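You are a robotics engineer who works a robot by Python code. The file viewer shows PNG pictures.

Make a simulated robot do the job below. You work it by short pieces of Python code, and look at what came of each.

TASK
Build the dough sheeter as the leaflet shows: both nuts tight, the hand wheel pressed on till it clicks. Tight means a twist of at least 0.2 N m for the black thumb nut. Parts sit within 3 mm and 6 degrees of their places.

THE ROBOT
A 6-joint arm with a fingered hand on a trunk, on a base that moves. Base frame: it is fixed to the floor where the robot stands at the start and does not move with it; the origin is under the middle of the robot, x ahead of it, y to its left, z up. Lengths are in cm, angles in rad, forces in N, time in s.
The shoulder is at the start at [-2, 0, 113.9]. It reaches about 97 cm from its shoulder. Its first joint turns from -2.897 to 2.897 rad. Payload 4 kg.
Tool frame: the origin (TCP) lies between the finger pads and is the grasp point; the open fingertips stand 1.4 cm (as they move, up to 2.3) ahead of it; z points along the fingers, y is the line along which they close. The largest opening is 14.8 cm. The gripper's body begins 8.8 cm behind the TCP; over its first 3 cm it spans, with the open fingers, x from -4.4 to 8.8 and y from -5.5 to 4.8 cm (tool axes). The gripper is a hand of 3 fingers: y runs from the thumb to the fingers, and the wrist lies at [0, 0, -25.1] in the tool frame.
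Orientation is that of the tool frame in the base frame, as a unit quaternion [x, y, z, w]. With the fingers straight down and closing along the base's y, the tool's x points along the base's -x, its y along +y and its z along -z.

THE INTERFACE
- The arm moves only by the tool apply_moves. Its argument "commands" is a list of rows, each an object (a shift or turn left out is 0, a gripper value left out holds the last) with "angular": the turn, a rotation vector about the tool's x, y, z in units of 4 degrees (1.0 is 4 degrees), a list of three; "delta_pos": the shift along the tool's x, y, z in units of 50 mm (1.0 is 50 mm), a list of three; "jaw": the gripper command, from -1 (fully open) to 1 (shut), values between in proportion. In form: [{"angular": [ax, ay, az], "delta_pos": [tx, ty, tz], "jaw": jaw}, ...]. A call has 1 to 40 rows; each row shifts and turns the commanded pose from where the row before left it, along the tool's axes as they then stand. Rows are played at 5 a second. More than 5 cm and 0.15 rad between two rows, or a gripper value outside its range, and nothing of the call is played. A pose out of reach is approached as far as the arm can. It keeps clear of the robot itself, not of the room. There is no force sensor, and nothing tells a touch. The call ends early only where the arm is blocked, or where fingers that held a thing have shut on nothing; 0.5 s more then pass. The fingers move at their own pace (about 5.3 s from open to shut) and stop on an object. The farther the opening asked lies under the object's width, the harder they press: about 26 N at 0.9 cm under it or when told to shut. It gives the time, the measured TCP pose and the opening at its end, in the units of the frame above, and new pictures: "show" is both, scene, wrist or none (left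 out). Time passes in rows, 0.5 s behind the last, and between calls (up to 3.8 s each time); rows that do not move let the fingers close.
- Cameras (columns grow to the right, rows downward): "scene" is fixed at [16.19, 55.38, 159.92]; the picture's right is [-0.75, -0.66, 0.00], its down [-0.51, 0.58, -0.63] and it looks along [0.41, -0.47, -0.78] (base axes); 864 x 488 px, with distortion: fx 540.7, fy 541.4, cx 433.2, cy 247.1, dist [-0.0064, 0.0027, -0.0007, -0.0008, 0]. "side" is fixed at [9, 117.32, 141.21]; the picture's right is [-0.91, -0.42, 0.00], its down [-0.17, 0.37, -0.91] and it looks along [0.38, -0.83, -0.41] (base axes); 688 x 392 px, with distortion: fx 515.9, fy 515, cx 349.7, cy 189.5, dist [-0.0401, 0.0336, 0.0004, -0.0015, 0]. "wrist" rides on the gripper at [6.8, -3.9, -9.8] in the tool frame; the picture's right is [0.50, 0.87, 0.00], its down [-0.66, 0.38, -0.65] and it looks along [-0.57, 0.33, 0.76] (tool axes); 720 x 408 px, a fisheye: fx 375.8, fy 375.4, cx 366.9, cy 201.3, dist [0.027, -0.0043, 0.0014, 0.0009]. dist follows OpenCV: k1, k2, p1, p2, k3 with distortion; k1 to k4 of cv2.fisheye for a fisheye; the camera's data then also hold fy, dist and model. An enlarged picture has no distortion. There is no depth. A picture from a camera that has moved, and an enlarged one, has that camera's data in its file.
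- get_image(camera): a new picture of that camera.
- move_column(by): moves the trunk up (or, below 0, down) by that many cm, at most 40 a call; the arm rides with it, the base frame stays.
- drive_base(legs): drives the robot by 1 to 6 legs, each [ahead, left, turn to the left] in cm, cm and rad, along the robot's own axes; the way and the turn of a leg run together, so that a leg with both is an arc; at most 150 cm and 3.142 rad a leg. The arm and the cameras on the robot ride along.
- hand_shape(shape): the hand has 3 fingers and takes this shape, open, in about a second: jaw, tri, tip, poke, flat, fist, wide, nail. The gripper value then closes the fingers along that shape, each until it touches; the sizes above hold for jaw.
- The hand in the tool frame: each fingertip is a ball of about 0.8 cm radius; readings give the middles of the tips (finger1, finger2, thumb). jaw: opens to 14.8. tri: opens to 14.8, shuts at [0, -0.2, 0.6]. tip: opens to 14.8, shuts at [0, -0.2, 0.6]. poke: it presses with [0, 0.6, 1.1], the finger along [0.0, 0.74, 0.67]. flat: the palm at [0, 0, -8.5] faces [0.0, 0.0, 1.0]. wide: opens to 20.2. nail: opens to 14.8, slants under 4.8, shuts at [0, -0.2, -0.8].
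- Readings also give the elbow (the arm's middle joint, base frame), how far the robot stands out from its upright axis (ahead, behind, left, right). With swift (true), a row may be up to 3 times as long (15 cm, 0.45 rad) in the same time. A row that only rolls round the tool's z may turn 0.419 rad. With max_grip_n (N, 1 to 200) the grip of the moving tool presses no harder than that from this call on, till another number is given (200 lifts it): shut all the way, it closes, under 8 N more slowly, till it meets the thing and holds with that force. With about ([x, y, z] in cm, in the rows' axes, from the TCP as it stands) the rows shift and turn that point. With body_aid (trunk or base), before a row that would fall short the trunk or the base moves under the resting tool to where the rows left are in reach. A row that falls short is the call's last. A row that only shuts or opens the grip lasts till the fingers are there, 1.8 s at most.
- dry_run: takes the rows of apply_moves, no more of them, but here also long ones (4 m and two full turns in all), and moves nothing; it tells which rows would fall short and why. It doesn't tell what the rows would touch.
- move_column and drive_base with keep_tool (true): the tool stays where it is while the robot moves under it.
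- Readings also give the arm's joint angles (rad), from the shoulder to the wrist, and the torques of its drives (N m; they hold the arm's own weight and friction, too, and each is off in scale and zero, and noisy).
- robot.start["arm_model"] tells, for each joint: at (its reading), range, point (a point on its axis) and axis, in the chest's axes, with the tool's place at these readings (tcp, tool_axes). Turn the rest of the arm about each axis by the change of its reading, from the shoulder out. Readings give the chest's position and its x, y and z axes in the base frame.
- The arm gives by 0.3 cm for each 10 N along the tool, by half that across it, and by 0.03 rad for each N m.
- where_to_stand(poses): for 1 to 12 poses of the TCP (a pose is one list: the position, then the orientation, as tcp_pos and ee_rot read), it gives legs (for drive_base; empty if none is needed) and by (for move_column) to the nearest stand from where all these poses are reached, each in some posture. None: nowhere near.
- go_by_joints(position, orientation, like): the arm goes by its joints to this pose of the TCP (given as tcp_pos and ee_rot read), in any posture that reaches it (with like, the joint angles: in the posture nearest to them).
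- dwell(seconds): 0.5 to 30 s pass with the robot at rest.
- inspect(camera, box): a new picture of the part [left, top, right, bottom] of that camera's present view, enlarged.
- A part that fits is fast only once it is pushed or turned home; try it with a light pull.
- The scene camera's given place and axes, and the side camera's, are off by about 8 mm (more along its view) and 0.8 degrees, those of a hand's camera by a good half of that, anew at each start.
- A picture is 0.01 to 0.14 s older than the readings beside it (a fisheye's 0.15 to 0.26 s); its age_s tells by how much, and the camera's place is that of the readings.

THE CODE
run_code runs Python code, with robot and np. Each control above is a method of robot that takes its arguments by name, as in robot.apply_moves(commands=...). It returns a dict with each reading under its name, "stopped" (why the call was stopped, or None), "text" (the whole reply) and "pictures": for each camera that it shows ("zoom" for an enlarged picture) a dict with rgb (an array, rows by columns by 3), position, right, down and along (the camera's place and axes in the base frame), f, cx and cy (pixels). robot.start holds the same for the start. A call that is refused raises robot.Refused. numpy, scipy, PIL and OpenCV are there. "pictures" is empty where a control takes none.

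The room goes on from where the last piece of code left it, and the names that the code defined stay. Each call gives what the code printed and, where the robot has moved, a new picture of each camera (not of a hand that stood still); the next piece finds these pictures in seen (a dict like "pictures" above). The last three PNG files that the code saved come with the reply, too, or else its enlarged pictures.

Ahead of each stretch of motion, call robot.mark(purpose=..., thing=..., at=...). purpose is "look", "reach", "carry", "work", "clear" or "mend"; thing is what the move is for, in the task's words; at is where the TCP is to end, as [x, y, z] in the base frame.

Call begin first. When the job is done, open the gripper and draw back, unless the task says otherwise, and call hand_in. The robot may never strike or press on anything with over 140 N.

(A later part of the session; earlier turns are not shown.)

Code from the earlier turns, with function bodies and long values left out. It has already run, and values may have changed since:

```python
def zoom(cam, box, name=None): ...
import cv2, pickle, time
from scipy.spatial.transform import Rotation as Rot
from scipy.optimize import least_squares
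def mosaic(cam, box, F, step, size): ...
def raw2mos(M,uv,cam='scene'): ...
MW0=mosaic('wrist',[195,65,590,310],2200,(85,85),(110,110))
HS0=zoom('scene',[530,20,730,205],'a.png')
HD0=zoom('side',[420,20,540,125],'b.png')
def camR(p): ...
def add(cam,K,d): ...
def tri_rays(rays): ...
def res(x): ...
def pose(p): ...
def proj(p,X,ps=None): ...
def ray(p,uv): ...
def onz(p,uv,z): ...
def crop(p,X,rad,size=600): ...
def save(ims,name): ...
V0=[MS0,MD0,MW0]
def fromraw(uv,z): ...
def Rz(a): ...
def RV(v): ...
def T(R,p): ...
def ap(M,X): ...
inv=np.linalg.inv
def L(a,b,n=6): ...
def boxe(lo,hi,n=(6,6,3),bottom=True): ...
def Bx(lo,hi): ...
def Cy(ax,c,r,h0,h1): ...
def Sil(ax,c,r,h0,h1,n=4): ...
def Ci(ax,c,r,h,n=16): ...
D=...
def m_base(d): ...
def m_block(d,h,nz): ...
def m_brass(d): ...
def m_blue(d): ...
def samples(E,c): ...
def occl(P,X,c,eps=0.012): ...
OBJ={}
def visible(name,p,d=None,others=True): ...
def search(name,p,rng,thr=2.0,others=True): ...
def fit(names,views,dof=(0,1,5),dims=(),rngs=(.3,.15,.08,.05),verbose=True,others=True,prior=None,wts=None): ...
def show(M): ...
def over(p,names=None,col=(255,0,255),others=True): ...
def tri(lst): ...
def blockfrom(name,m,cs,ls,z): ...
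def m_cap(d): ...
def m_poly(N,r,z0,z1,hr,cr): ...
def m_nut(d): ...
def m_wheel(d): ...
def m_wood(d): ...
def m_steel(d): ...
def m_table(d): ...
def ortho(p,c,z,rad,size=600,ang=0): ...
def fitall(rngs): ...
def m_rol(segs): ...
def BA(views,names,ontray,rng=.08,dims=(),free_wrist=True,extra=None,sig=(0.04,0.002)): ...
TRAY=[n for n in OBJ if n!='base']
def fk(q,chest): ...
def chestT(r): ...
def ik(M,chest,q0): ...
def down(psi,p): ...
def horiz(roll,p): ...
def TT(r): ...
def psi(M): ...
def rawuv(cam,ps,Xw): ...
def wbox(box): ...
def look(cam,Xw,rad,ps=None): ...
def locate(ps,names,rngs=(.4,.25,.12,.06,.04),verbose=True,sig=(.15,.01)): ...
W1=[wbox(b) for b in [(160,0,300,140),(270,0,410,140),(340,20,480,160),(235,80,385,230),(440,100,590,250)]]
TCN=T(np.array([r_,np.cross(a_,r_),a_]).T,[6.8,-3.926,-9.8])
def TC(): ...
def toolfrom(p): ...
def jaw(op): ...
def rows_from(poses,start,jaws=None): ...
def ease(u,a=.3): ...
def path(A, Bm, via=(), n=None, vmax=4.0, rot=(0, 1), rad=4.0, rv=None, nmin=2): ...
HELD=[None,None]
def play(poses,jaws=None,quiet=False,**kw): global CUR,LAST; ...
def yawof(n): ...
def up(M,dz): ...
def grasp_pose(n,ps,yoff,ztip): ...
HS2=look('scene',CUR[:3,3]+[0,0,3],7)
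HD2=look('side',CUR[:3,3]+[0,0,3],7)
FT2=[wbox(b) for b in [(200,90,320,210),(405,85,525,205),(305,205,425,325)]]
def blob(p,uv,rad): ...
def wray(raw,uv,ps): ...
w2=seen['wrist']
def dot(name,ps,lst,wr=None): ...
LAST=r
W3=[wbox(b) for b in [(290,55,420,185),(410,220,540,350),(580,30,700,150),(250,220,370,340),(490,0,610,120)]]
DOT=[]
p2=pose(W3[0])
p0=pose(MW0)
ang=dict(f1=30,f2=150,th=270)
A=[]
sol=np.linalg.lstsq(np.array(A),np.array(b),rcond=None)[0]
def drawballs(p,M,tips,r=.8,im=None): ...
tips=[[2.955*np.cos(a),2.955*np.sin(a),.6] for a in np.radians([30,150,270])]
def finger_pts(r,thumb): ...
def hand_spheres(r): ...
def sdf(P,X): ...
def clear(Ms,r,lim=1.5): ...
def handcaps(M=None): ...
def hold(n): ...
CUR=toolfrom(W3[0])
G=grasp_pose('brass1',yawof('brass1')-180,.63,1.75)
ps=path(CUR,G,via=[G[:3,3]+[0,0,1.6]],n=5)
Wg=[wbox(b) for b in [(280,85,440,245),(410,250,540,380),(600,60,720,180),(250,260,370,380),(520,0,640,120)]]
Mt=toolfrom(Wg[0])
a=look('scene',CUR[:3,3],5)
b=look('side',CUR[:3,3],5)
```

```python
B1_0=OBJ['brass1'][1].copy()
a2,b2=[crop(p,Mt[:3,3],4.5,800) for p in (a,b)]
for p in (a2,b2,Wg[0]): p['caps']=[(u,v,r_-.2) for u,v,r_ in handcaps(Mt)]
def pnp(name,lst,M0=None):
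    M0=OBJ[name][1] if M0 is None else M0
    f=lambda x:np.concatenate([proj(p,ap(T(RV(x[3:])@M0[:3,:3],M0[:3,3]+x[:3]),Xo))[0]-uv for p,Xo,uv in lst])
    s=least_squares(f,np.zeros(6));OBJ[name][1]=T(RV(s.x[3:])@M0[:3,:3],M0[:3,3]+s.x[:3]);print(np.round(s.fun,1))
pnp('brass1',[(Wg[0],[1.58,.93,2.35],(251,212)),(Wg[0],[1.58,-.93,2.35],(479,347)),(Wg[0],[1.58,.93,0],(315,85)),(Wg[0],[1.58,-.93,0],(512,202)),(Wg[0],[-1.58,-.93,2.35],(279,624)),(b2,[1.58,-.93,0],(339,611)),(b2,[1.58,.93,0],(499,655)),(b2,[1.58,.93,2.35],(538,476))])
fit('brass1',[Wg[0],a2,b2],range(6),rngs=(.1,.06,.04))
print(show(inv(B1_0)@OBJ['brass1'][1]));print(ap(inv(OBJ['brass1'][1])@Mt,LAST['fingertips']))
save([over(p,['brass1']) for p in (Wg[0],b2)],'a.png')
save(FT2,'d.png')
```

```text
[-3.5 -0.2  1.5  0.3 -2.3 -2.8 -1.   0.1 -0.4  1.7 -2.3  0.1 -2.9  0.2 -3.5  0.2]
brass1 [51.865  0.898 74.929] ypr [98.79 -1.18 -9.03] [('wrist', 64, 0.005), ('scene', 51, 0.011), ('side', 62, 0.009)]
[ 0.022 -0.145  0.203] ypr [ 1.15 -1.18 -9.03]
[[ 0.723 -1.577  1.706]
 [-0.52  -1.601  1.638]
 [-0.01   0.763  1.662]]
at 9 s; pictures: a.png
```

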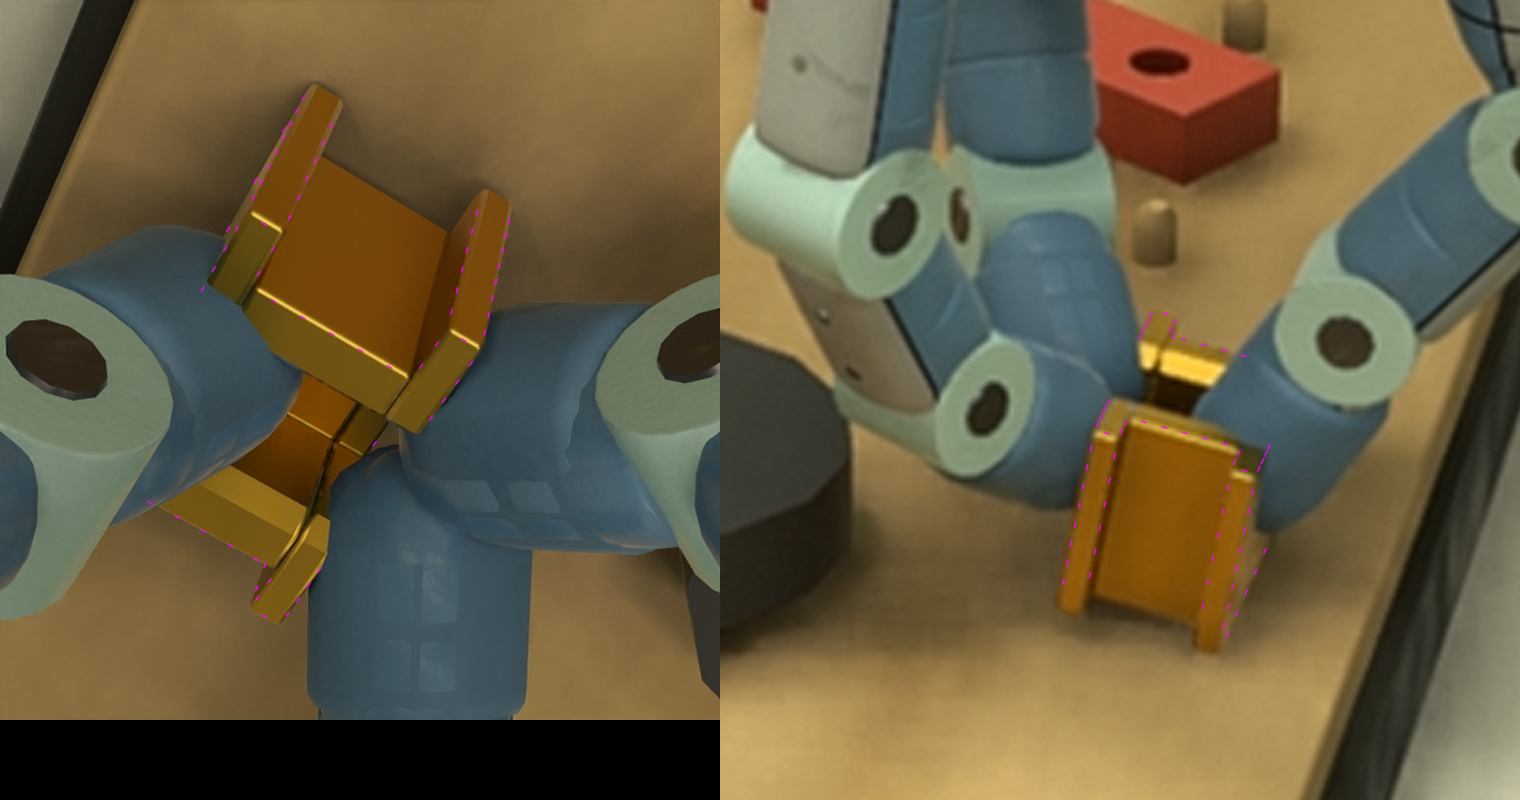

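```python
def Bp(x,y,z,yaw=0): return OBJ['base'][1]@T(Rz(np.radians(yaw)),[x,y,z])
def fl(M): return [round(float(v),2) for v in M[:3,3]]
CUR=Mt.copy();HELD[:]=['brass1',inv(CUR)@OBJ['brass1'][1]]
def toolfor(Mo): return Mo@inv(HELD[1])
H=toolfor(Bp(0,-8,8.3+.45,180));E=toolfor(Bp(0,-8,1.9,180));print(psi(H),clear([H,up(H,-3),E],[1.2,1.2,1.6]),clear([H,up(H,-3),E],3.0))
robot.mark(purpose='carry',thing='brass bearing block',at=fl(E))
ps=path(CUR,H,via=[[*CUR[:2,3],86],H[:3,3]+[0,0,4.5]],rot=(.1,.88))
print(len(ps));print(np.array([(p@HELD[1])[:3,3] for p in ps]))
r=play(ps+[H,H])
```

```text
[58.857 32.643 85.787] ypr [ 7.92 -1.38 -8.84] {'base': (-0.01, 'f2')} {'base': (0.85, 'f2')}
17
[[51.865  0.898 75.281]
 [51.865  0.895 76.339]
 [51.861  0.85  78.103]
 [51.874  0.808 80.573]
 [52.241  2.433 83.102]
 [52.925  5.561 84.48 ]
 [53.671  8.927 85.117]
 [54.435 12.327 85.6  ]
 [55.213 15.736 86.084]
 [56.001 19.156 86.568]
 [56.799 22.589 87.053]
 [57.605 26.037 87.493]
 [58.337 29.11  87.577]
 [58.879 31.381 86.903]
 [58.977 31.74  85.249]
 [58.977 31.74  84.192]
 [58.977 31.74  83.839]]
t 13.0 aim [58.857 32.643 85.787] ypr [ 7.92 -1.38 -8.84] | read [58.88 32.41 85.83] ypr [ 7.78 -1.01 -8.8 ]
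   open 1.78 [[0.76, 0.68, 0.12], [-0.48, 0.74, 0.21], [-0.01, -1.61, 0.54]] 
   q [-0.517, 0.719, 0.0, 1.702, -0.332, 0.684, -0.927] tau [-0.76, -21.06, -0.01, -5.95, -0.02, -0.02, 0.04]
at 13 s; pictures: scene, wrist, side
```

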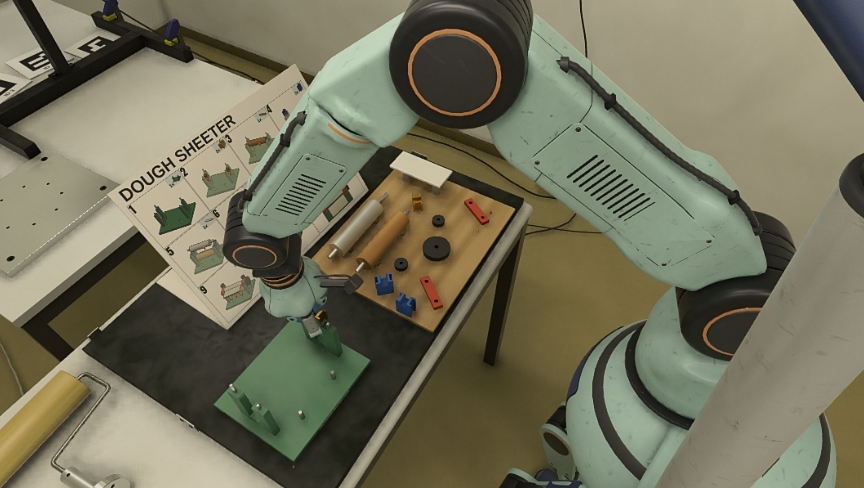

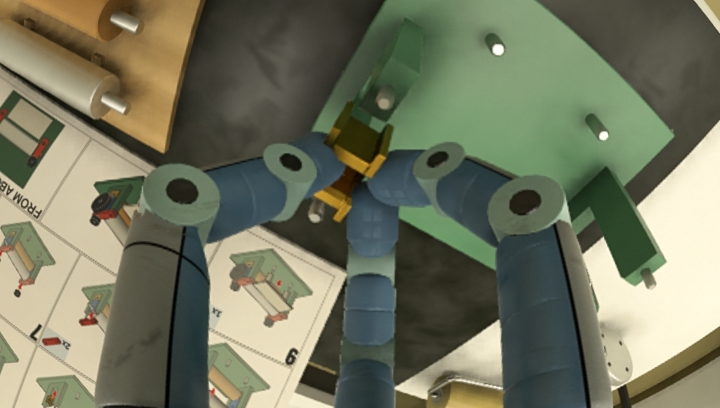

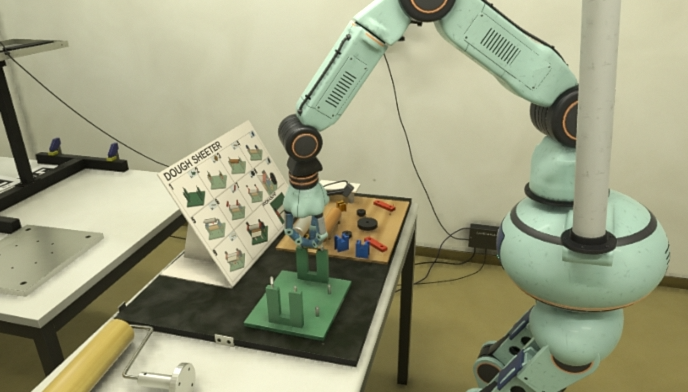

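```python
def wviews(boxes):
    Ws=[wbox(b) for b in boxes];C=CUR@TC();cp=handcaps()
    for p in Ws: p['pose']=(C[:3,:3],C[:3,3]);p['caps']=cp
    return Ws
def measure(boxes,statics,part=None,fixed_=('side','scene'),rad=4.5,rngs=(.15,.08,.05,.03),dof=range(6),lr=(.3,.2,.1,.06,.04),prior=(.2,.2,.2,.05,.05,.05)):
    global Ws,Fs,Mt
    Ws=wviews(boxes);locate(Ws,statics,lr);Mt=toolfrom(Ws[0]);print('tool',psi(Mt),'minus aim',Mt[:3,3]-CUR[:3,3])
    cp=handcaps(Mt);Fs=[]
    for p in Ws: p['caps']=cp
    if part:
        if HELD[0]==part: OBJ[part][1]=Mt@HELD[1]
        Fs=[crop(look(c,OBJ[part][1][:3,3],rad),OBJ[part][1][:3,3],rad,500) for c in fixed_]
        for p in Fs: p['caps']=cp+[(ap(Mt,[0,0,-12]),ap(Mt,[0,0,-26]),4.8),(ap(Mt,[4,-2.3,-11]),ap(Mt,[7.6,-4.4,-11]),1.8)]
        fit(part,Ws+Fs,dof,rngs=rngs,prior=prior,wts=[1]*len(Ws)+[.5]*len(Fs))
        print('in base frame',show(inv(OBJ['base'][1])@OBJ[part][1]))
        if HELD[0]==part:
            Hn=inv(Mt)@OBJ[part][1];print('slip',show(inv(HELD[1])@Hn));HELD[1]=Hn
    save([over(p) for p in Ws[:1]+Fs],'a.png')
measure([(285,85,435,235),(340,0,460,120),(450,0,620,170),(550,150,700,300),(10,0,160,150)],['base','wood','steel'],'brass1')
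save([over(p) for p in Ws[1:4]],'b.png')
```

```text
locate dt [ 0.048 -0.108  0.1  ] dr [-0.016  0.338 -0.103] [('base', 22, 0.004), ('base', 57, 0.007), ('base', 29, 0.013), ('base', 58, 0.005), ('wood', 81, 0.01), ('steel', 95, 0.013)]
tool [58.852 32.52  85.846] ypr [ 7.81 -1.04 -8.81] minus aim [-0.005 -0.123  0.059]
brass1 [58.977 31.625 83.83 ] ypr [-171.4    -0.44   -0.97] [('wrist', 56, 0.006), ('wrist', 10, 0.007), ('side', 18, 0.011), ('scene', 30, 0.01)]
in base frame [-0.018 -8.114  8.741] ypr [179.73  -0.44  -0.97]
slip [-0.02  -0.005 -0.068] ypr [-0.17 -0.1  -0.94]
at 13 s; pictures: a.png
```

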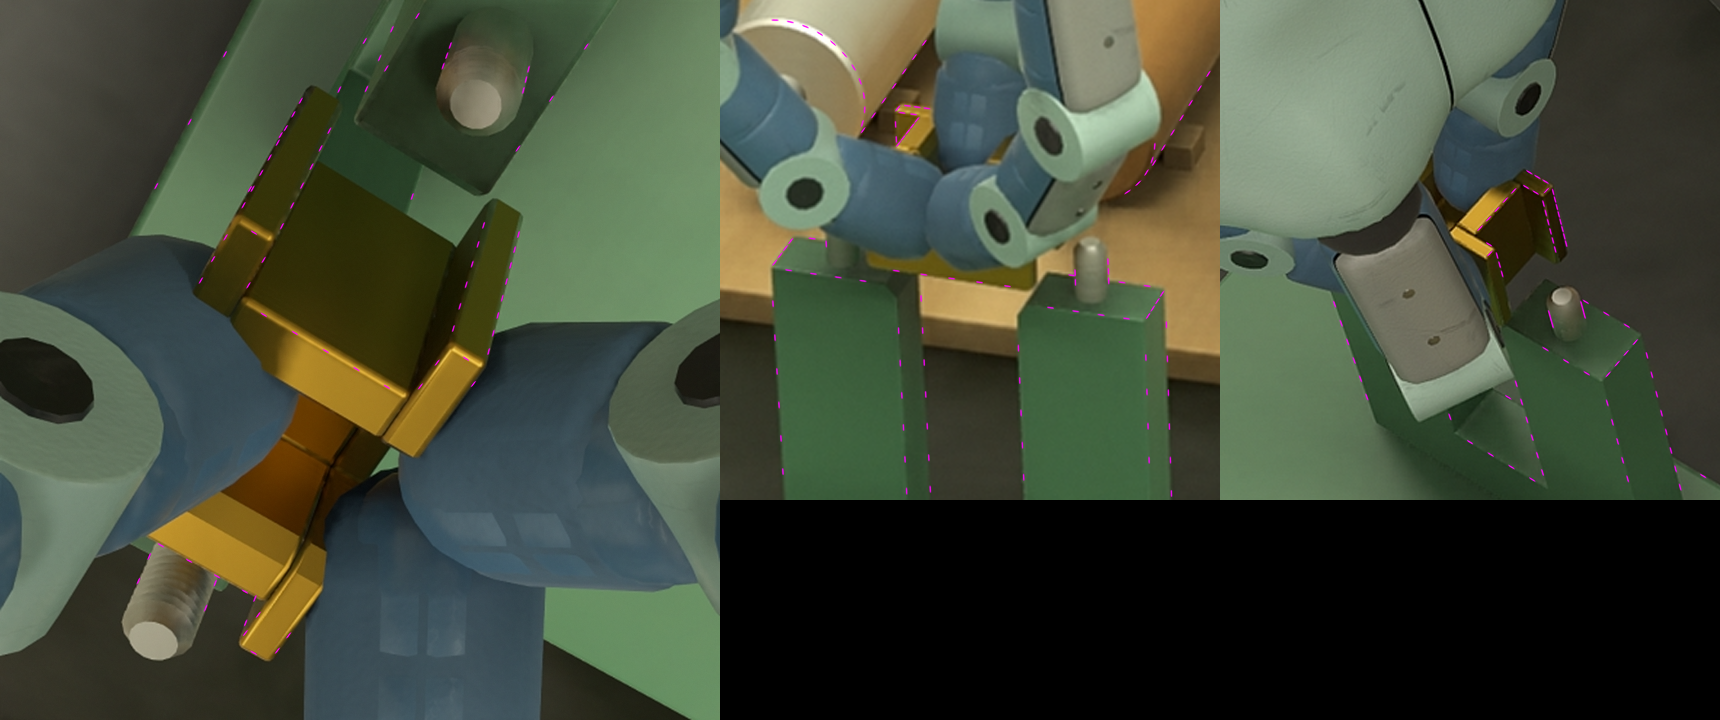

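```python
CUR=Mt.copy();H=toolfor(Bp(0,-8,8.3+.1,180))
r=play(path(CUR,H,n=2)+[H,H])
BX=[(285,85,435,235),(340,0,460,120),(450,0,620,170),(550,150,700,300),(10,0,160,150)]
measure(BX,['base','wood','steel'],'brass1')
```

```text
t 13.9 aim [58.828 32.666 85.489] ypr [ 8.11 -1.49 -9.78] | read [58.92 32.62 85.51] ypr [ 8.31 -1.6  -9.66]
   open 1.78 [[0.76, 0.68, 0.12], [-0.48, 0.74, 0.21], [-0.01, -1.61, 0.54]] 
   q [-0.527, 0.728, 0.0, 1.705, -0.365, 0.677, -0.895] tau [-0.8, -20.98, 0.09, -6.16, -0.07, 0.02, 0.03]
locate dt [-0.021 -0.055 -0.045] dr [ 0.124 -0.071  0.168] [('base', 26, 0.005), ('base', 57, 0.005), ('base', 27, 0.007), ('base', 60, 0.007), ('wood', 79, 0.009), ('steel', 95, 0.019)]
tool [58.81  32.653 85.46 ] ypr [ 8.27 -1.58 -9.67] minus aim [-0.018 -0.013 -0.03 ]
brass1 [58.963 31.73  83.457] ypr [-170.96    0.5    -0.1 ] [('wrist', 56, 0.005), ('wrist', 10, 0.005), ('side', 18, 0.009), ('scene', 32, 0.012)]
in base frame [-0.016 -8.008  8.368] ypr [-179.84    0.5    -0.1 ]
slip [ 0.002  0.002 -0.001] ypr [-0.    0.41  0.01]
at 14 s; pictures: scene, wrist, side, a.png
```

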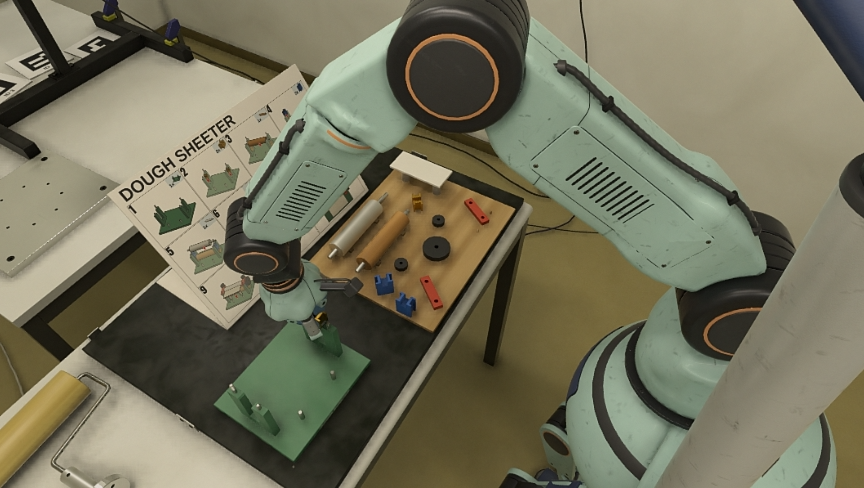

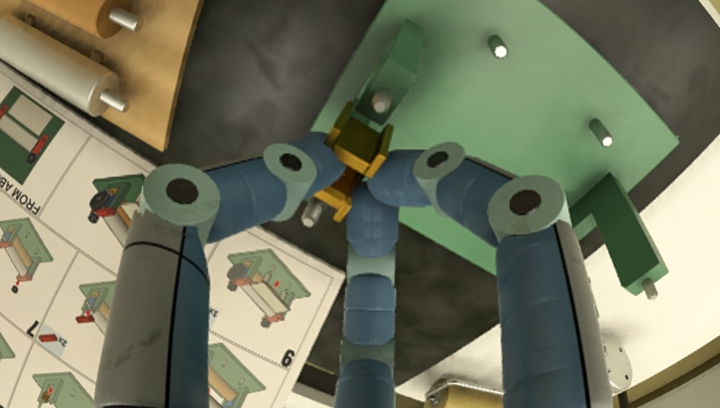

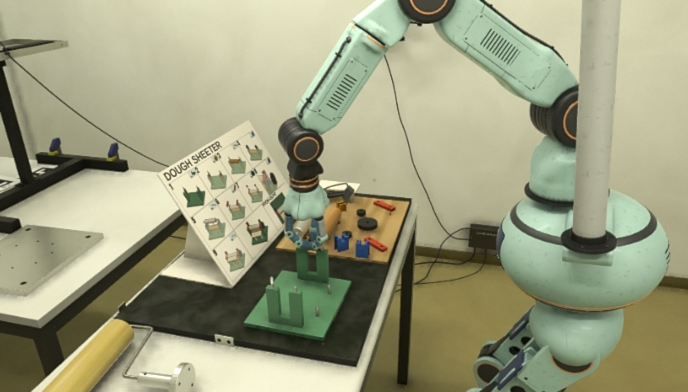

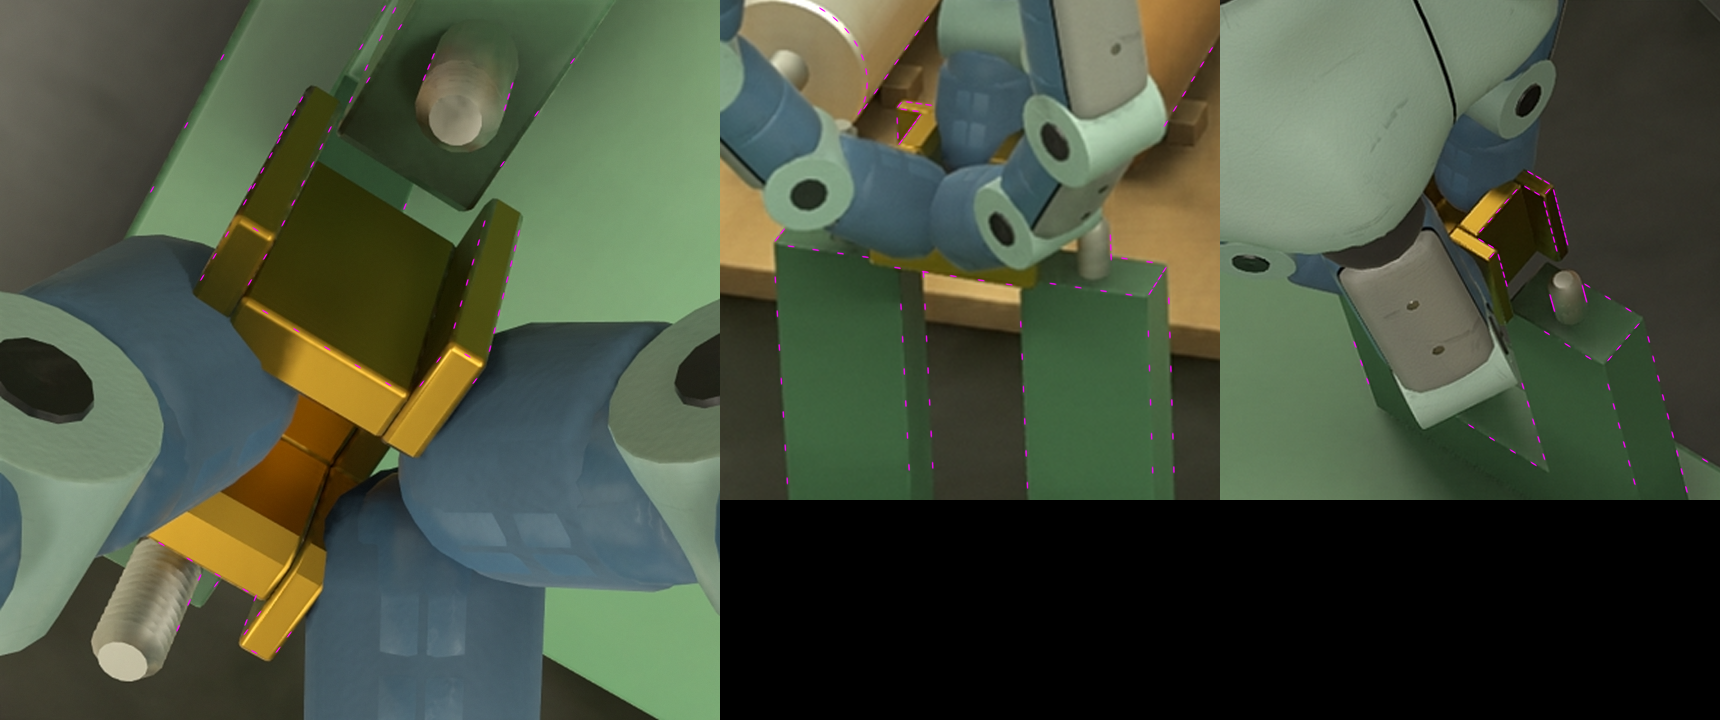

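```python
CUR=Mt.copy()
r=play([up(CUR,-d) for d in (.12,.28,.5,.8,1.1,1.25,1.25)])
measure(BX,['base','wood','steel'],'brass1')
```

```text
t 15.4 aim [58.81  32.653 84.21 ] ypr [ 8.27 -1.58 -9.67] | read [58.96 32.43 84.25] ypr [ 8.31 -1.6  -9.66]
   open 1.78 [[0.76, 0.68, 0.12], [-0.48, 0.74, 0.21], [-0.01, -1.61, 0.54]] 
   q [-0.525, 0.752, 0.0, 1.7, -0.374, 0.658, -0.885] tau [-0.97, -21.24, 0.19, -5.75, -0.06, 0.04, 0.09]
locate dt [0.006 0.007 0.069] dr [ 0.004 -0.01   0.026] [('base', 37, 0.004), ('base', 52, 0.005), ('base', 27, 0.007), ('base', 60, 0.007), ('wood', 74, 0.009), ('steel', 90, 0.02)]
tool [58.817 32.664 84.28 ] ypr [ 8.3  -1.59 -9.67] minus aim [0.007 0.011 0.07 ]
brass1 [58.977 31.755 82.233] ypr [-170.35    0.07    0.07] [('wrist', 54, 0.007), ('wrist', 10, 0.009), ('side', 18, 0.011), ('scene', 29, 0.011)]
in base frame [ 0.002 -7.986  7.143] ypr [-179.22    0.07    0.07]
slip [-0.008 -0.013 -0.044] ypr [ 0.59 -0.44  0.17]
at 15 s; pictures: scene, wrist, side, a.png
```

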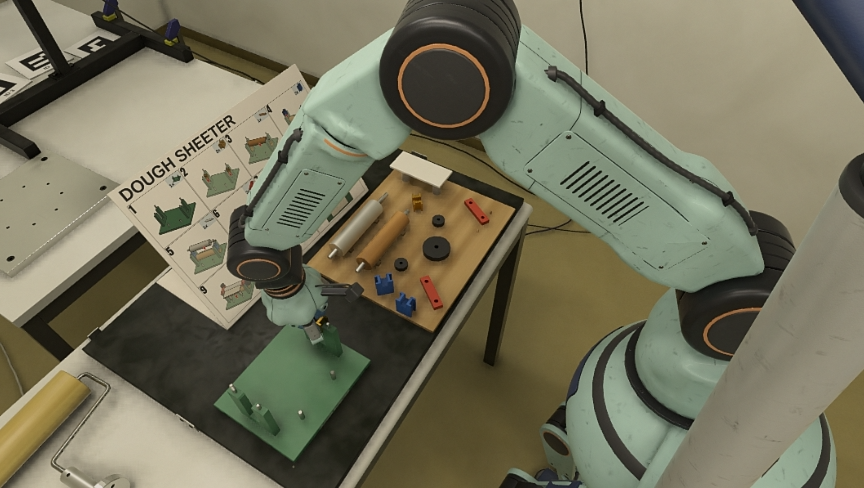

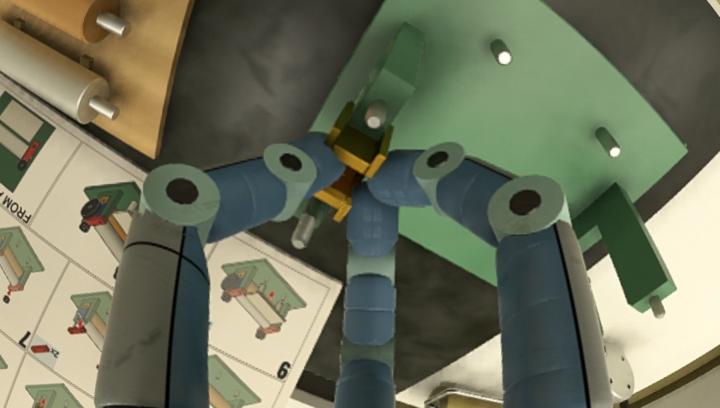

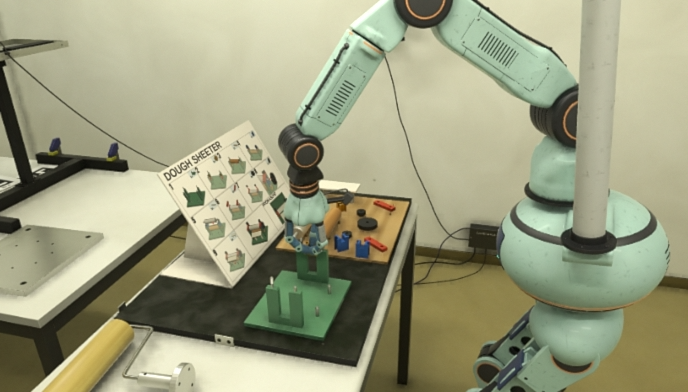

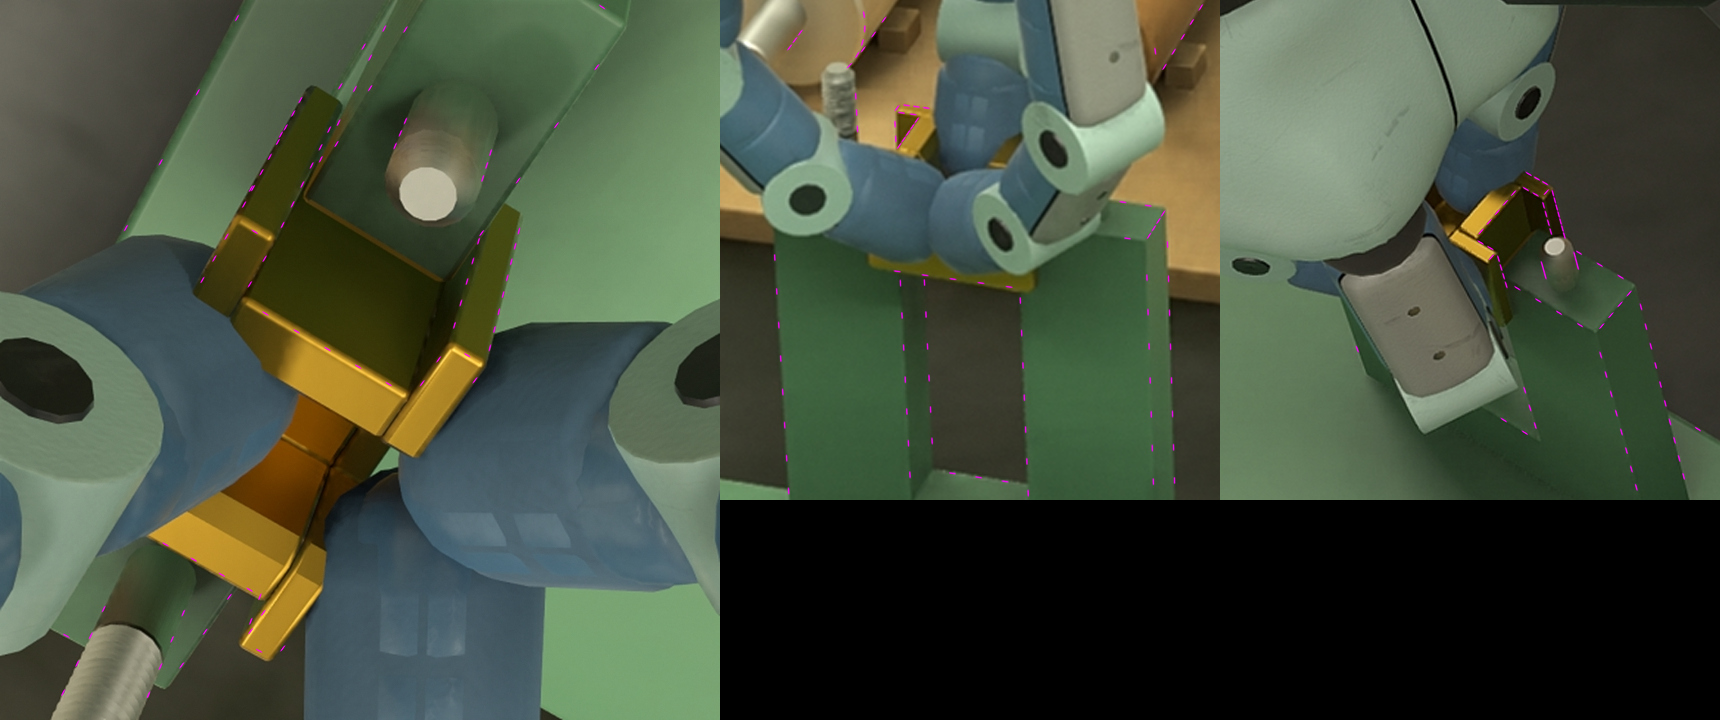

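```python
CUR=up(Mt,-.04)
E=up(CUR,-5.2)
r=play(path(CUR,E,n=8)+[E,E])
measure([(285,85,435,235),(340,20,460,140),(470,20,640,190),(570,220,720,400),(0,0,130,150)],['base','steel'],'brass1',fixed_=('side',))
```

```text
t 17.5 aim [58.817 32.664 79.04 ] ypr [ 8.3  -1.59 -9.67] | read [58.91 32.66 79.13] ypr [ 8.31 -1.59 -9.78]
   open 1.78 [[0.69, 0.63, 0.22], [-0.49, 0.54, 0.24], [-0.01, -1.61, 0.54]] 
   q [-0.522, 0.862, 0.0, 1.67, -0.417, 0.585, -0.836] tau [-1.38, -20.24, 0.19, -5.03, 0.1, 0.02, 0.06]
locate dt [-0.088  0.055  0.03 ] dr [-0.047 -0.143 -0.085] [('base', 41, 0.006), ('base', 22, 0.007), ('base', 21, 0.004), ('base', 63, 0.008), ('steel', 75, 0.022)]
tool [58.758 32.701 79.084] ypr [ 8.22 -1.72 -9.73] minus aim [-0.058  0.036  0.044]
brass1 [58.979 31.782 77.056] ypr [-170.89    1.97    0.05] [('wrist', 22, 0.011), ('wrist', 16, 0.01), ('side', 13, 0.012)]
in base frame [ 0.008 -7.959  1.967] ypr [-179.76    1.97    0.05]
slip [-0.055  0.017  0.017] ypr [-0.46  1.76 -0.09]
at 18 s; pictures: scene, wrist, side, a.png
```

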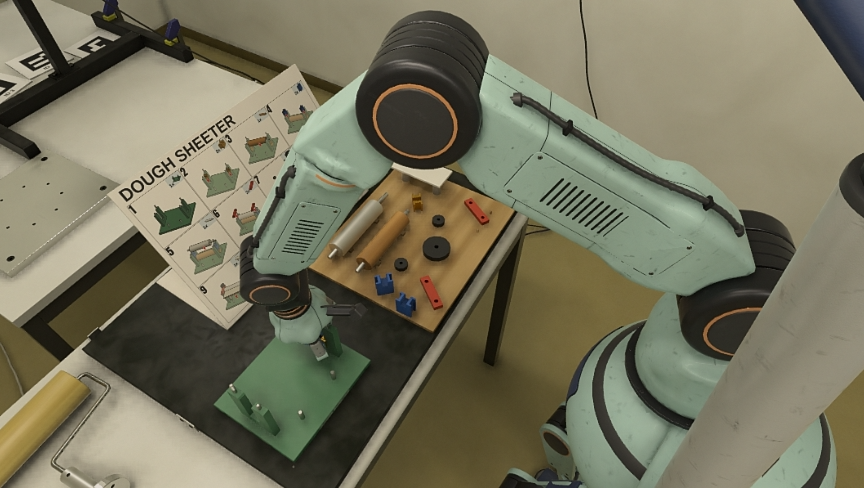

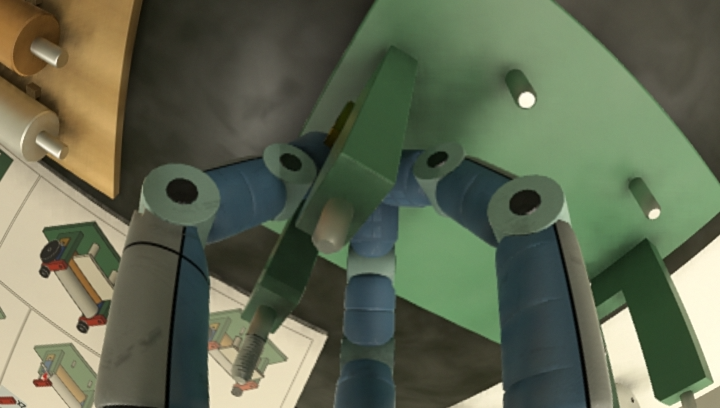

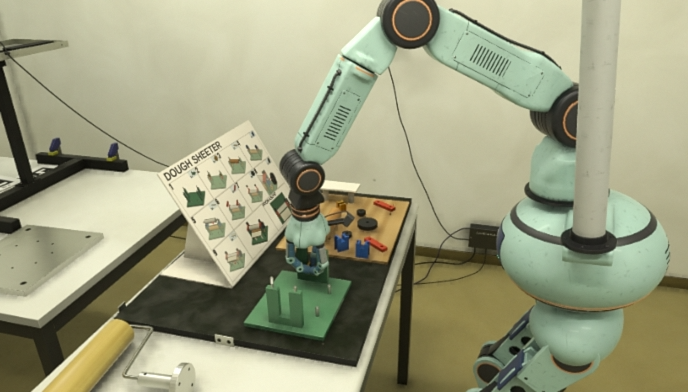

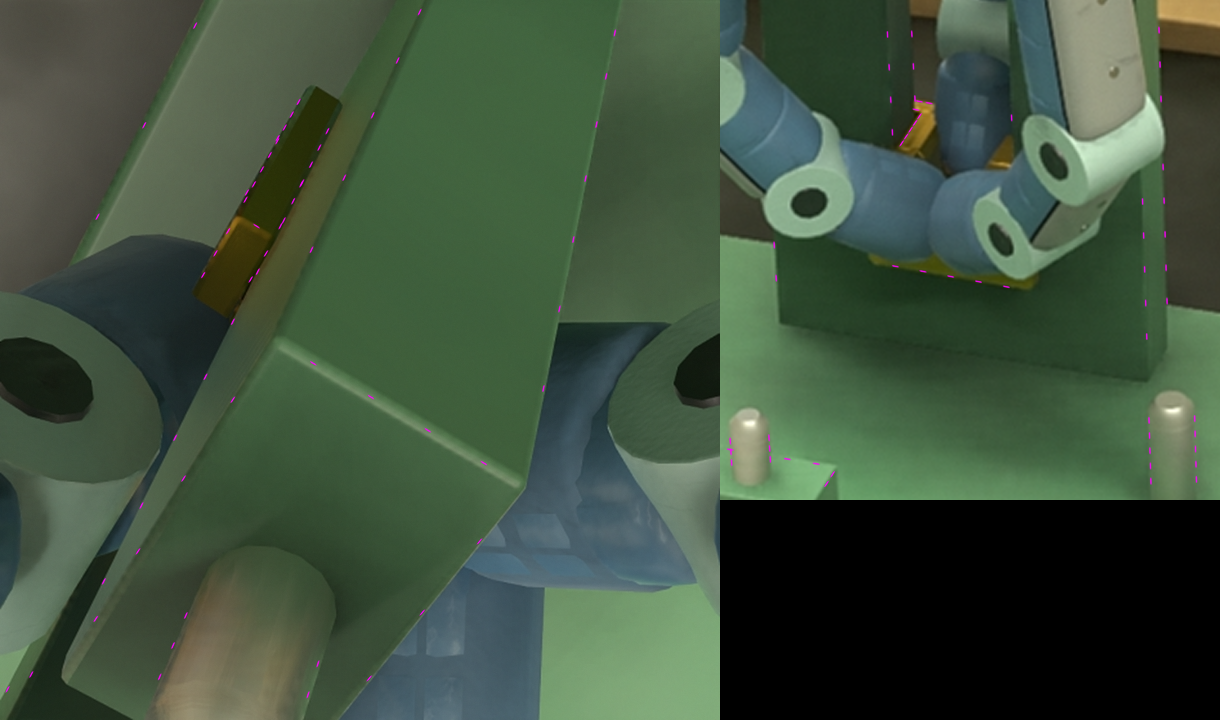

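```python
CUR=Mt.copy();HELD[:]=[None,None];OBJ['brass1'][1]=Bp(0,-8,1.9,180)
M2=OBJ['brass2'][1].copy();y2=yawof('brass2')-180
def gp(n,ps,yoff,ztip,tx=0,ty=0,spin=0):
    G=grasp_pose(n,ps,yoff,ztip);c=T(np.eye(3),[0,-yoff,.6])
    return G@c@T(RV(np.radians([tx,ty,0])),[0,0,0])@inv(c)@T(Rz(np.radians(spin)),[0,0,0])
S=hand_spheres(2.6);best=[]
PR={n:OBJ[n][0](D)[0] for n in OBJ}
def mind(M,S,names): return min((sdf(PR[n],ap(inv(OBJ[n][1])@M,S[:,:3]))-S[:,3]).min() for n in names)
for ps_ in (y2,y2+180):
    for spin in (0,120,240):
        for tx in range(-20,21,5):
            for ty in range(-15,16,5):
                for z in (1.0,1.75):
                    best.append((mind(gp('brass2',ps_,.6,z,tx,ty,spin),S,['wood','table','steel','nut2']),ps_,spin,tx,ty,z))
print(np.array(sorted(best,reverse=True)[:6]))
S=hand_spheres(2.95)
for a in (150,170,190,210):
    for d in (2,2.5,3,3.5):
        OBJ['brass2'][1]=T(M2[:3,:3],M2[:3,3]+d*np.array([np.cos(np.radians(a)),np.sin(np.radians(a)),0]))
        print(a,d,clear(gp('brass2',y2,.6,1.0),2.95))
OBJ['brass2'][1]=M2
```

```text
[[ -0.089 -41.095 240.    -20.      5.      1.75 ]
 [ -0.161 -41.095 120.    -20.      5.      1.75 ]
 [ -0.161 -41.095   0.    -20.      5.      1.75 ]
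 [ -0.161 -41.095 120.    -20.      0.      1.75 ]
 [ -0.211 -41.095 240.    -20.      0.      1.75 ]
 [ -0.211 -41.095   0.    -20.      0.      1.75 ]]
150 2 {'brass2': (0.59, 'th'), 'table': (1.13, 'th'), 'wood': (-0.73, 'f1')}
150 2.5 {'brass2': (0.59, 'th'), 'nut2': (1.13, 'th'), 'wood': (-0.51, 'f1')}
150 3 {'brass2': (0.59, 'th'), 'nut2': (0.63, 'th'), 'wood': (-0.19, 'f1')}
150 3.5 {'brass2': (0.59, 'th'), 'nut2': (0.13, 'th'), 'wood': (0.18, 'f1')}
170 2 {'brass2': (0.59, 'th'), 'table': (0.96, 'th'), 'wood': (-0.29, 'f1')}
170 2.5 {'brass2': (0.59, 'th'), 'nut2': (1.38, 'th'), 'table': (1.37, 'f2'), 'wood': (0.07, 'f1')}
170 3 {'brass2': (0.59, 'th'), 'nut2': (0.96, 'th'), 'wood': (0.5, 'f1')}
170 3.5 {'brass2': (0.59, 'th'), 'nut2': (0.57, 'th'), 'wood': (0.9, 'f1')}
190 2 {'brass2': (0.59, 'th'), 'table': (0.57, 'f2'), 'wood': (0.29, 'f1')}
190 2.5 {'brass2': (0.59, 'th'), 'table': (0.57, 'f2'), 'wood': (0.59, 'f1')}
190 3 {'brass2': (0.59, 'th'), 'table': (0.57, 'f2'), 'wood': (0.98, 'f1')}
190 3.5 {'brass2': (0.59, 'th'), 'nut2': (1.07, 'f1'), 'table': (0.57, 'f2'), 'wood': (1.4, 'f1')}
210 2 {'brass2': (0.59, 'th'), 'table': (-0.12, 'f2'), 'wood': (0.73, 'f1')}
210 2.5 {'brass2': (0.59, 'th'), 'table': (-0.29, 'f2'), 'wood': (1.16, 'f1')}
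210 3 {'brass2': (0.59, 'th'), 'nut2': (1.49, 'f1'), 'table': (-0.46, 'f2')}
210 3.5 {'brass2': (0.59, 'th'), 'nut2': (1.0, 'f1'), 'table': (-0.63, 'f2')}
at 18 s; pictures: none, as the robot has not moved
```

```python
def dirv(a): return np.array([np.cos(np.radians(a)),np.sin(np.radians(a)),0])
tip0=M2[:3,3]+Rz(np.radians(y2))@[.886,1.65,1.0]-.5*dirv(186)
tip1=tip0+3.5*dirv(186)
def pushpose(tip,r,a=10): return down(a-30,tip-r*dirv(a)+[0,0,.6])   # finger2 lies at yaw+30
for a in (0,5,10):
    for r0,r1 in [(5.5,4.5),(6,4.5),(5,5),(5.3,4.2)]:
        print(a,r0,r1,[clear([up(pushpose(tip0,r0,a),z) for z in (0,1,2,3,4,5)],r0,1.0)]+[clear(pushpose(tip0+(tip1-tip0)*u,r0+(r1-r0)*u,a),r0+(r1-r0)*u,1.0) for u in (.5,1)])
print(ap(pushpose(tip0,6),[-6*.866,3,.6]),tip0)
```

```text
0 5.5 4.5 [{'brass2': (0.26, 'f2')}, {'brass2': (-1.01, 'f2'), 'wheel': (0.63, 'f1')}, {'brass2': (-1.08, 'f2'), 'wheel': (0.01, 'f1')}]
0 6 4.5 [{'brass2': (0.26, 'f2'), 'wheel': (0.77, 'f1')}, {'brass2': (-1.01, 'f2'), 'wheel': (0.28, 'f1')}, {'brass2': (-1.08, 'f2'), 'wheel': (0.01, 'f1')}]
0 5 5 [{'brass2': (0.26, 'f2')}, {'brass2': (-1.01, 'f2'), 'wheel': (0.63, 'f1')}, {'brass2': (-1.07, 'f2'), 'wheel': (-0.67, 'f1')}]
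0 5.3 4.2 [{'brass2': (0.26, 'f2')}, {'brass2': (-1.01, 'f2'), 'wheel': (0.97, 'f1')}, {'brass2': (-1.06, 'f2'), 'wheel': (0.4, 'f1')}]
5 5.5 4.5 [{'brass2': (0.26, 'f2')}, {'brass2': (-1.01, 'f2'), 'wheel': (0.58, 'f1')}, {'brass2': (-1.08, 'f2'), 'wheel': (0.12, 'f1')}]
5 6 4.5 [{'brass2': (0.26, 'f2'), 'wheel': (0.54, 'f1')}, {'brass2': (-1.01, 'f2'), 'wheel': (0.24, 'f1')}, {'brass2': (-1.08, 'f2'), 'wheel': (0.12, 'f1')}]
5 5 5 [{'brass2': (0.26, 'f2')}, {'brass2': (-1.01, 'f2'), 'wheel': (0.58, 'f1')}, {'brass2': (-1.04, 'f2'), 'wheel': (-0.44, 'f1')}]
5 5.3 4.2 [{'brass2': (0.26, 'f2')}, {'brass2': (-1.01, 'f2'), 'wheel': (0.88, 'f1')}, {'brass2': (-1.09, 'f2'), 'nut2': (0.65, 'f1'), 'wheel': (0.47, 'f1')}]
10 5.5 4.5 [{'brass2': (0.26, 'f2'), 'nut2': (0.95, 'f1')}, {'brass2': (-1.01, 'f2'), 'nut2': (0.64, 'f1'), 'wheel': (0.72, 'f1')}, {'brass2': (-1.05, 'f2'), 'nut2': (0.71, 'f1'), 'wheel': (0.4, 'f1')}]
10 6 4.5 [{'brass2': (0.26, 'f2'), 'wheel': (0.6, 'f1')}, {'brass2': (-1.01, 'f2'), 'nut2': (0.94, 'f1'), 'wheel': (0.42, 'f1')}, {'brass2': (-1.05, 'f2'), 'nut2': (0.71, 'f1'), 'wheel': (0.4, 'f1')}]
10 5 5 [{'brass2': (0.26, 'f2'), 'nut2': (0.77, 'f1'), 'table': (0.71, 'th')}, {'brass2': (-1.01, 'f2'), 'nut2': (0.64, 'f1'), 'wheel': (0.72, 'f1')}, {'brass2': (-1.08, 'f2'), 'cap2': (0.74, 'th'), 'wheel': (-0.06, 'f1')}]
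10 5.3 4.2 [{'brass2': (0.26, 'f2'), 'nut2': (0.85, 'f1')}, {'brass2': (-1.01, 'f2'), 'nut2': (0.39, 'f1'), 'wheel': (0.96, 'f1')}, {'brass2': (-1.06, 'f2'), 'nut2': (0.27, 'f1'), 'wheel': (0.64, 'f1')}]
[71.291 -3.233 75.726] [71.292 -3.233 75.726]
at 18 s; pictures: none, as the robot has not moved
```

```python
for a in (0,2,4): print(a,clear([up(pushpose(tip0,4.3,a),z) for z in (0,1,2,3,4,5)]+[pushpose(tip0+(tip1-tip0)*u,4.3,a) for u in (.25,.5,.75,1)],4.3))
PU=pushpose(tip0,4.3,1)
assert min(v[0] for k,v in clear([up(PU,z) for z in (3,4,5,6)],4.3,9).items())>.3
print(clear([up(CUR,z) for z in (0,2,4,6,8)],3.0),clear([up(CUR,z) for z in (0,2,4,6,8)],4.3))
robot.mark(purpose='clear',thing='brass bearing block',at=fl(up(CUR,9)))
r=play([CUR],jaw(4.0))
sd=look('side',OBJ['brass1'][1][:3,3],5);save([over(crop(sd,OBJ['brass1'][1][:3,3],4.5,700))],'a.png')
```

```text
0 {'brass2': (-1.06, 'f2'), 'nut2': (1.15, 'f1'), 'wheel': (0.27, 'f1'), 'table': (0.47, 'th'), 'wood': (0.95, 'f1')}
2 {'brass2': (-1.07, 'f2'), 'nut2': (0.93, 'f1'), 'wheel': (0.29, 'f1'), 'table': (0.26, 'th'), 'wood': (1.19, 'f1')}
4 {'brass2': (-1.09, 'f2'), 'nut2': (0.71, 'f1'), 'wheel': (0.32, 'f1'), 'table': (0.07, 'th'), 'wood': (1.42, 'f1')}
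{'base': (0.92, 'f2'), 'brass1': (0.4, 'th')} {'base': (0.61, 'f1')}
t 18.8 aim [58.758 32.701 79.084] ypr [ 8.22 -1.72 -9.73] | read [58.94 32.72 78.9 ] ypr [ 8.31 -1.6  -9.66]
   open 3.98 [[2.37, 1.43, 0.6], [-2.58, 1.39, 0.62], [-0.01, -2.98, 0.6]] 
   q [-0.52, 0.864, 0.0, 1.67, -0.417, 0.581, -0.836] tau [-0.71, -21.77, -0.15, -5.73, -0.02, 0.06, 0.02]
at 19 s; pictures: scene, wrist, side, a.png
```

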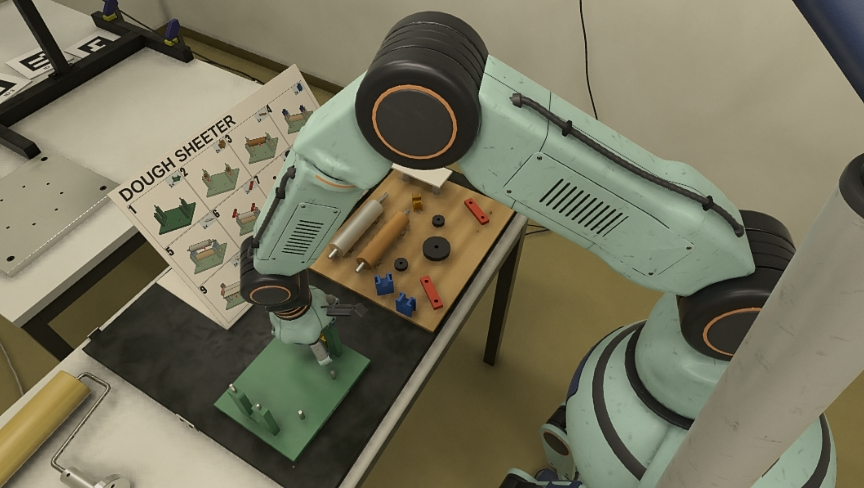

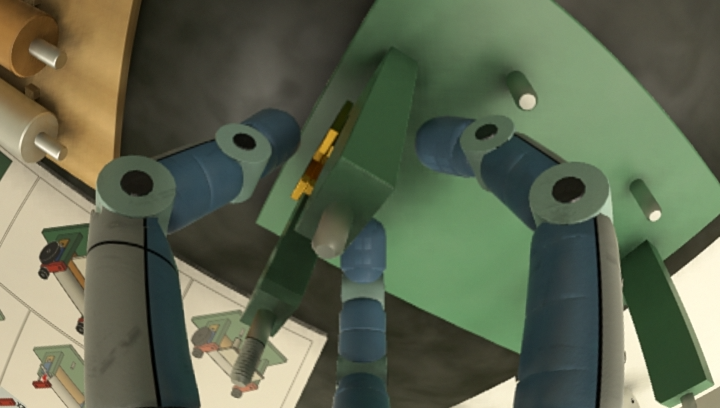

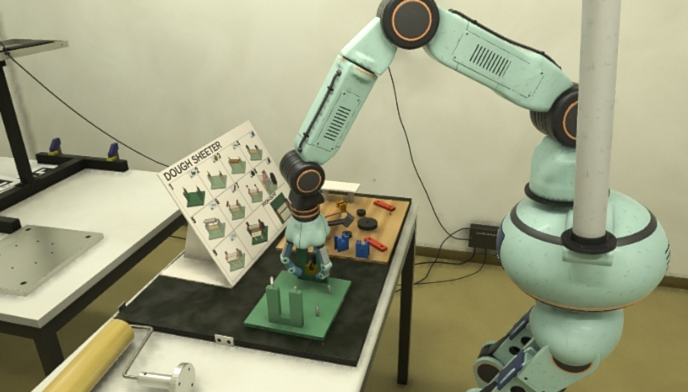

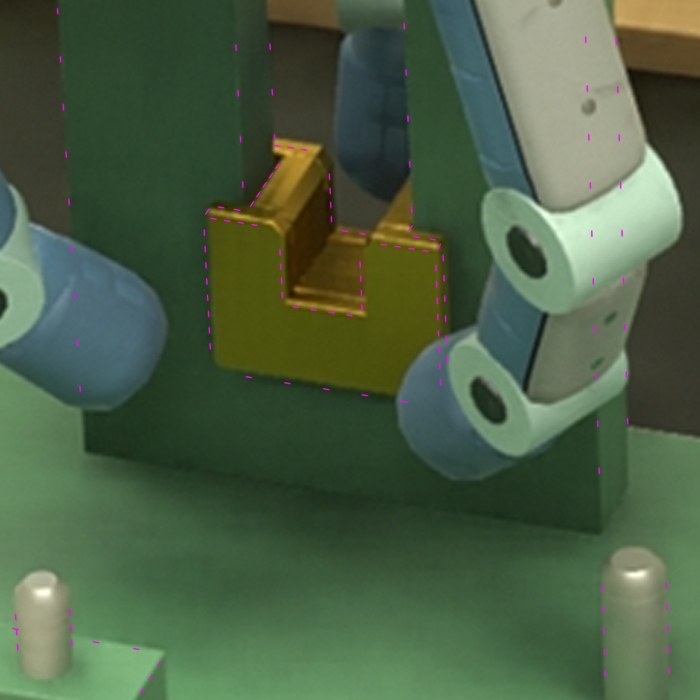

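```python
def dense(ps,k=4):
    out=[];A=CUR
    for Bm in ps:
        w=Rot.from_matrix(Bm[:3,:3]@A[:3,:3].T).as_rotvec()
        out+=[T(RV(w*u)@A[:3,:3],A[:3,3]*(1-u)+Bm[:3,3]*u) for u in np.arange(1,k+1)/k];A=Bm
    return out
PU=pushpose(tip0,4.2,-2)
ps=path(CUR,up(PU,3.2),via=[[*CUR[:2,3],91],[*PU[:2,3],86.5]],rot=(.3,.8),rad=3)
c=clear(dense(ps),4.2);print(len(ps),c,clear(dense(ps[:4]),3.0));assert min(v[0] for v in c.values())>.4
robot.mark(purpose='reach',thing='second brass bearing block',at=fl(PU))
r=play(ps+[ps[-1]]*2,jaw(6.8))
```

```text
19 {'base': (0.74, 'f1'), 'brass2': (1.32, 'f2'), 'table': (0.61, 'th'), 'wood': (1.41, 'f1')} {'base': (0.92, 'f2'), 'brass1': (0.4, 'th')}
t 23.1 aim [67.094 -3.086 79.526] ypr [-32.   0.   0.] | read [67.16 -3.36 79.5 ] ypr [-32.05   0.05  -0.25]
   open 6.63 [[3.63, 2.16, 0.52], [-3.6, 2.07, 0.61], [-0.01, -4.26, 0.64]] 
   q [0.23, 0.897, 0.0, 1.511, 0.04, 0.621, -1.274] tau [0.89, -22.83, 0.22, -5.67, 0.03, -0.13, 0.05]
at 23 s; pictures: scene, wrist, side
```

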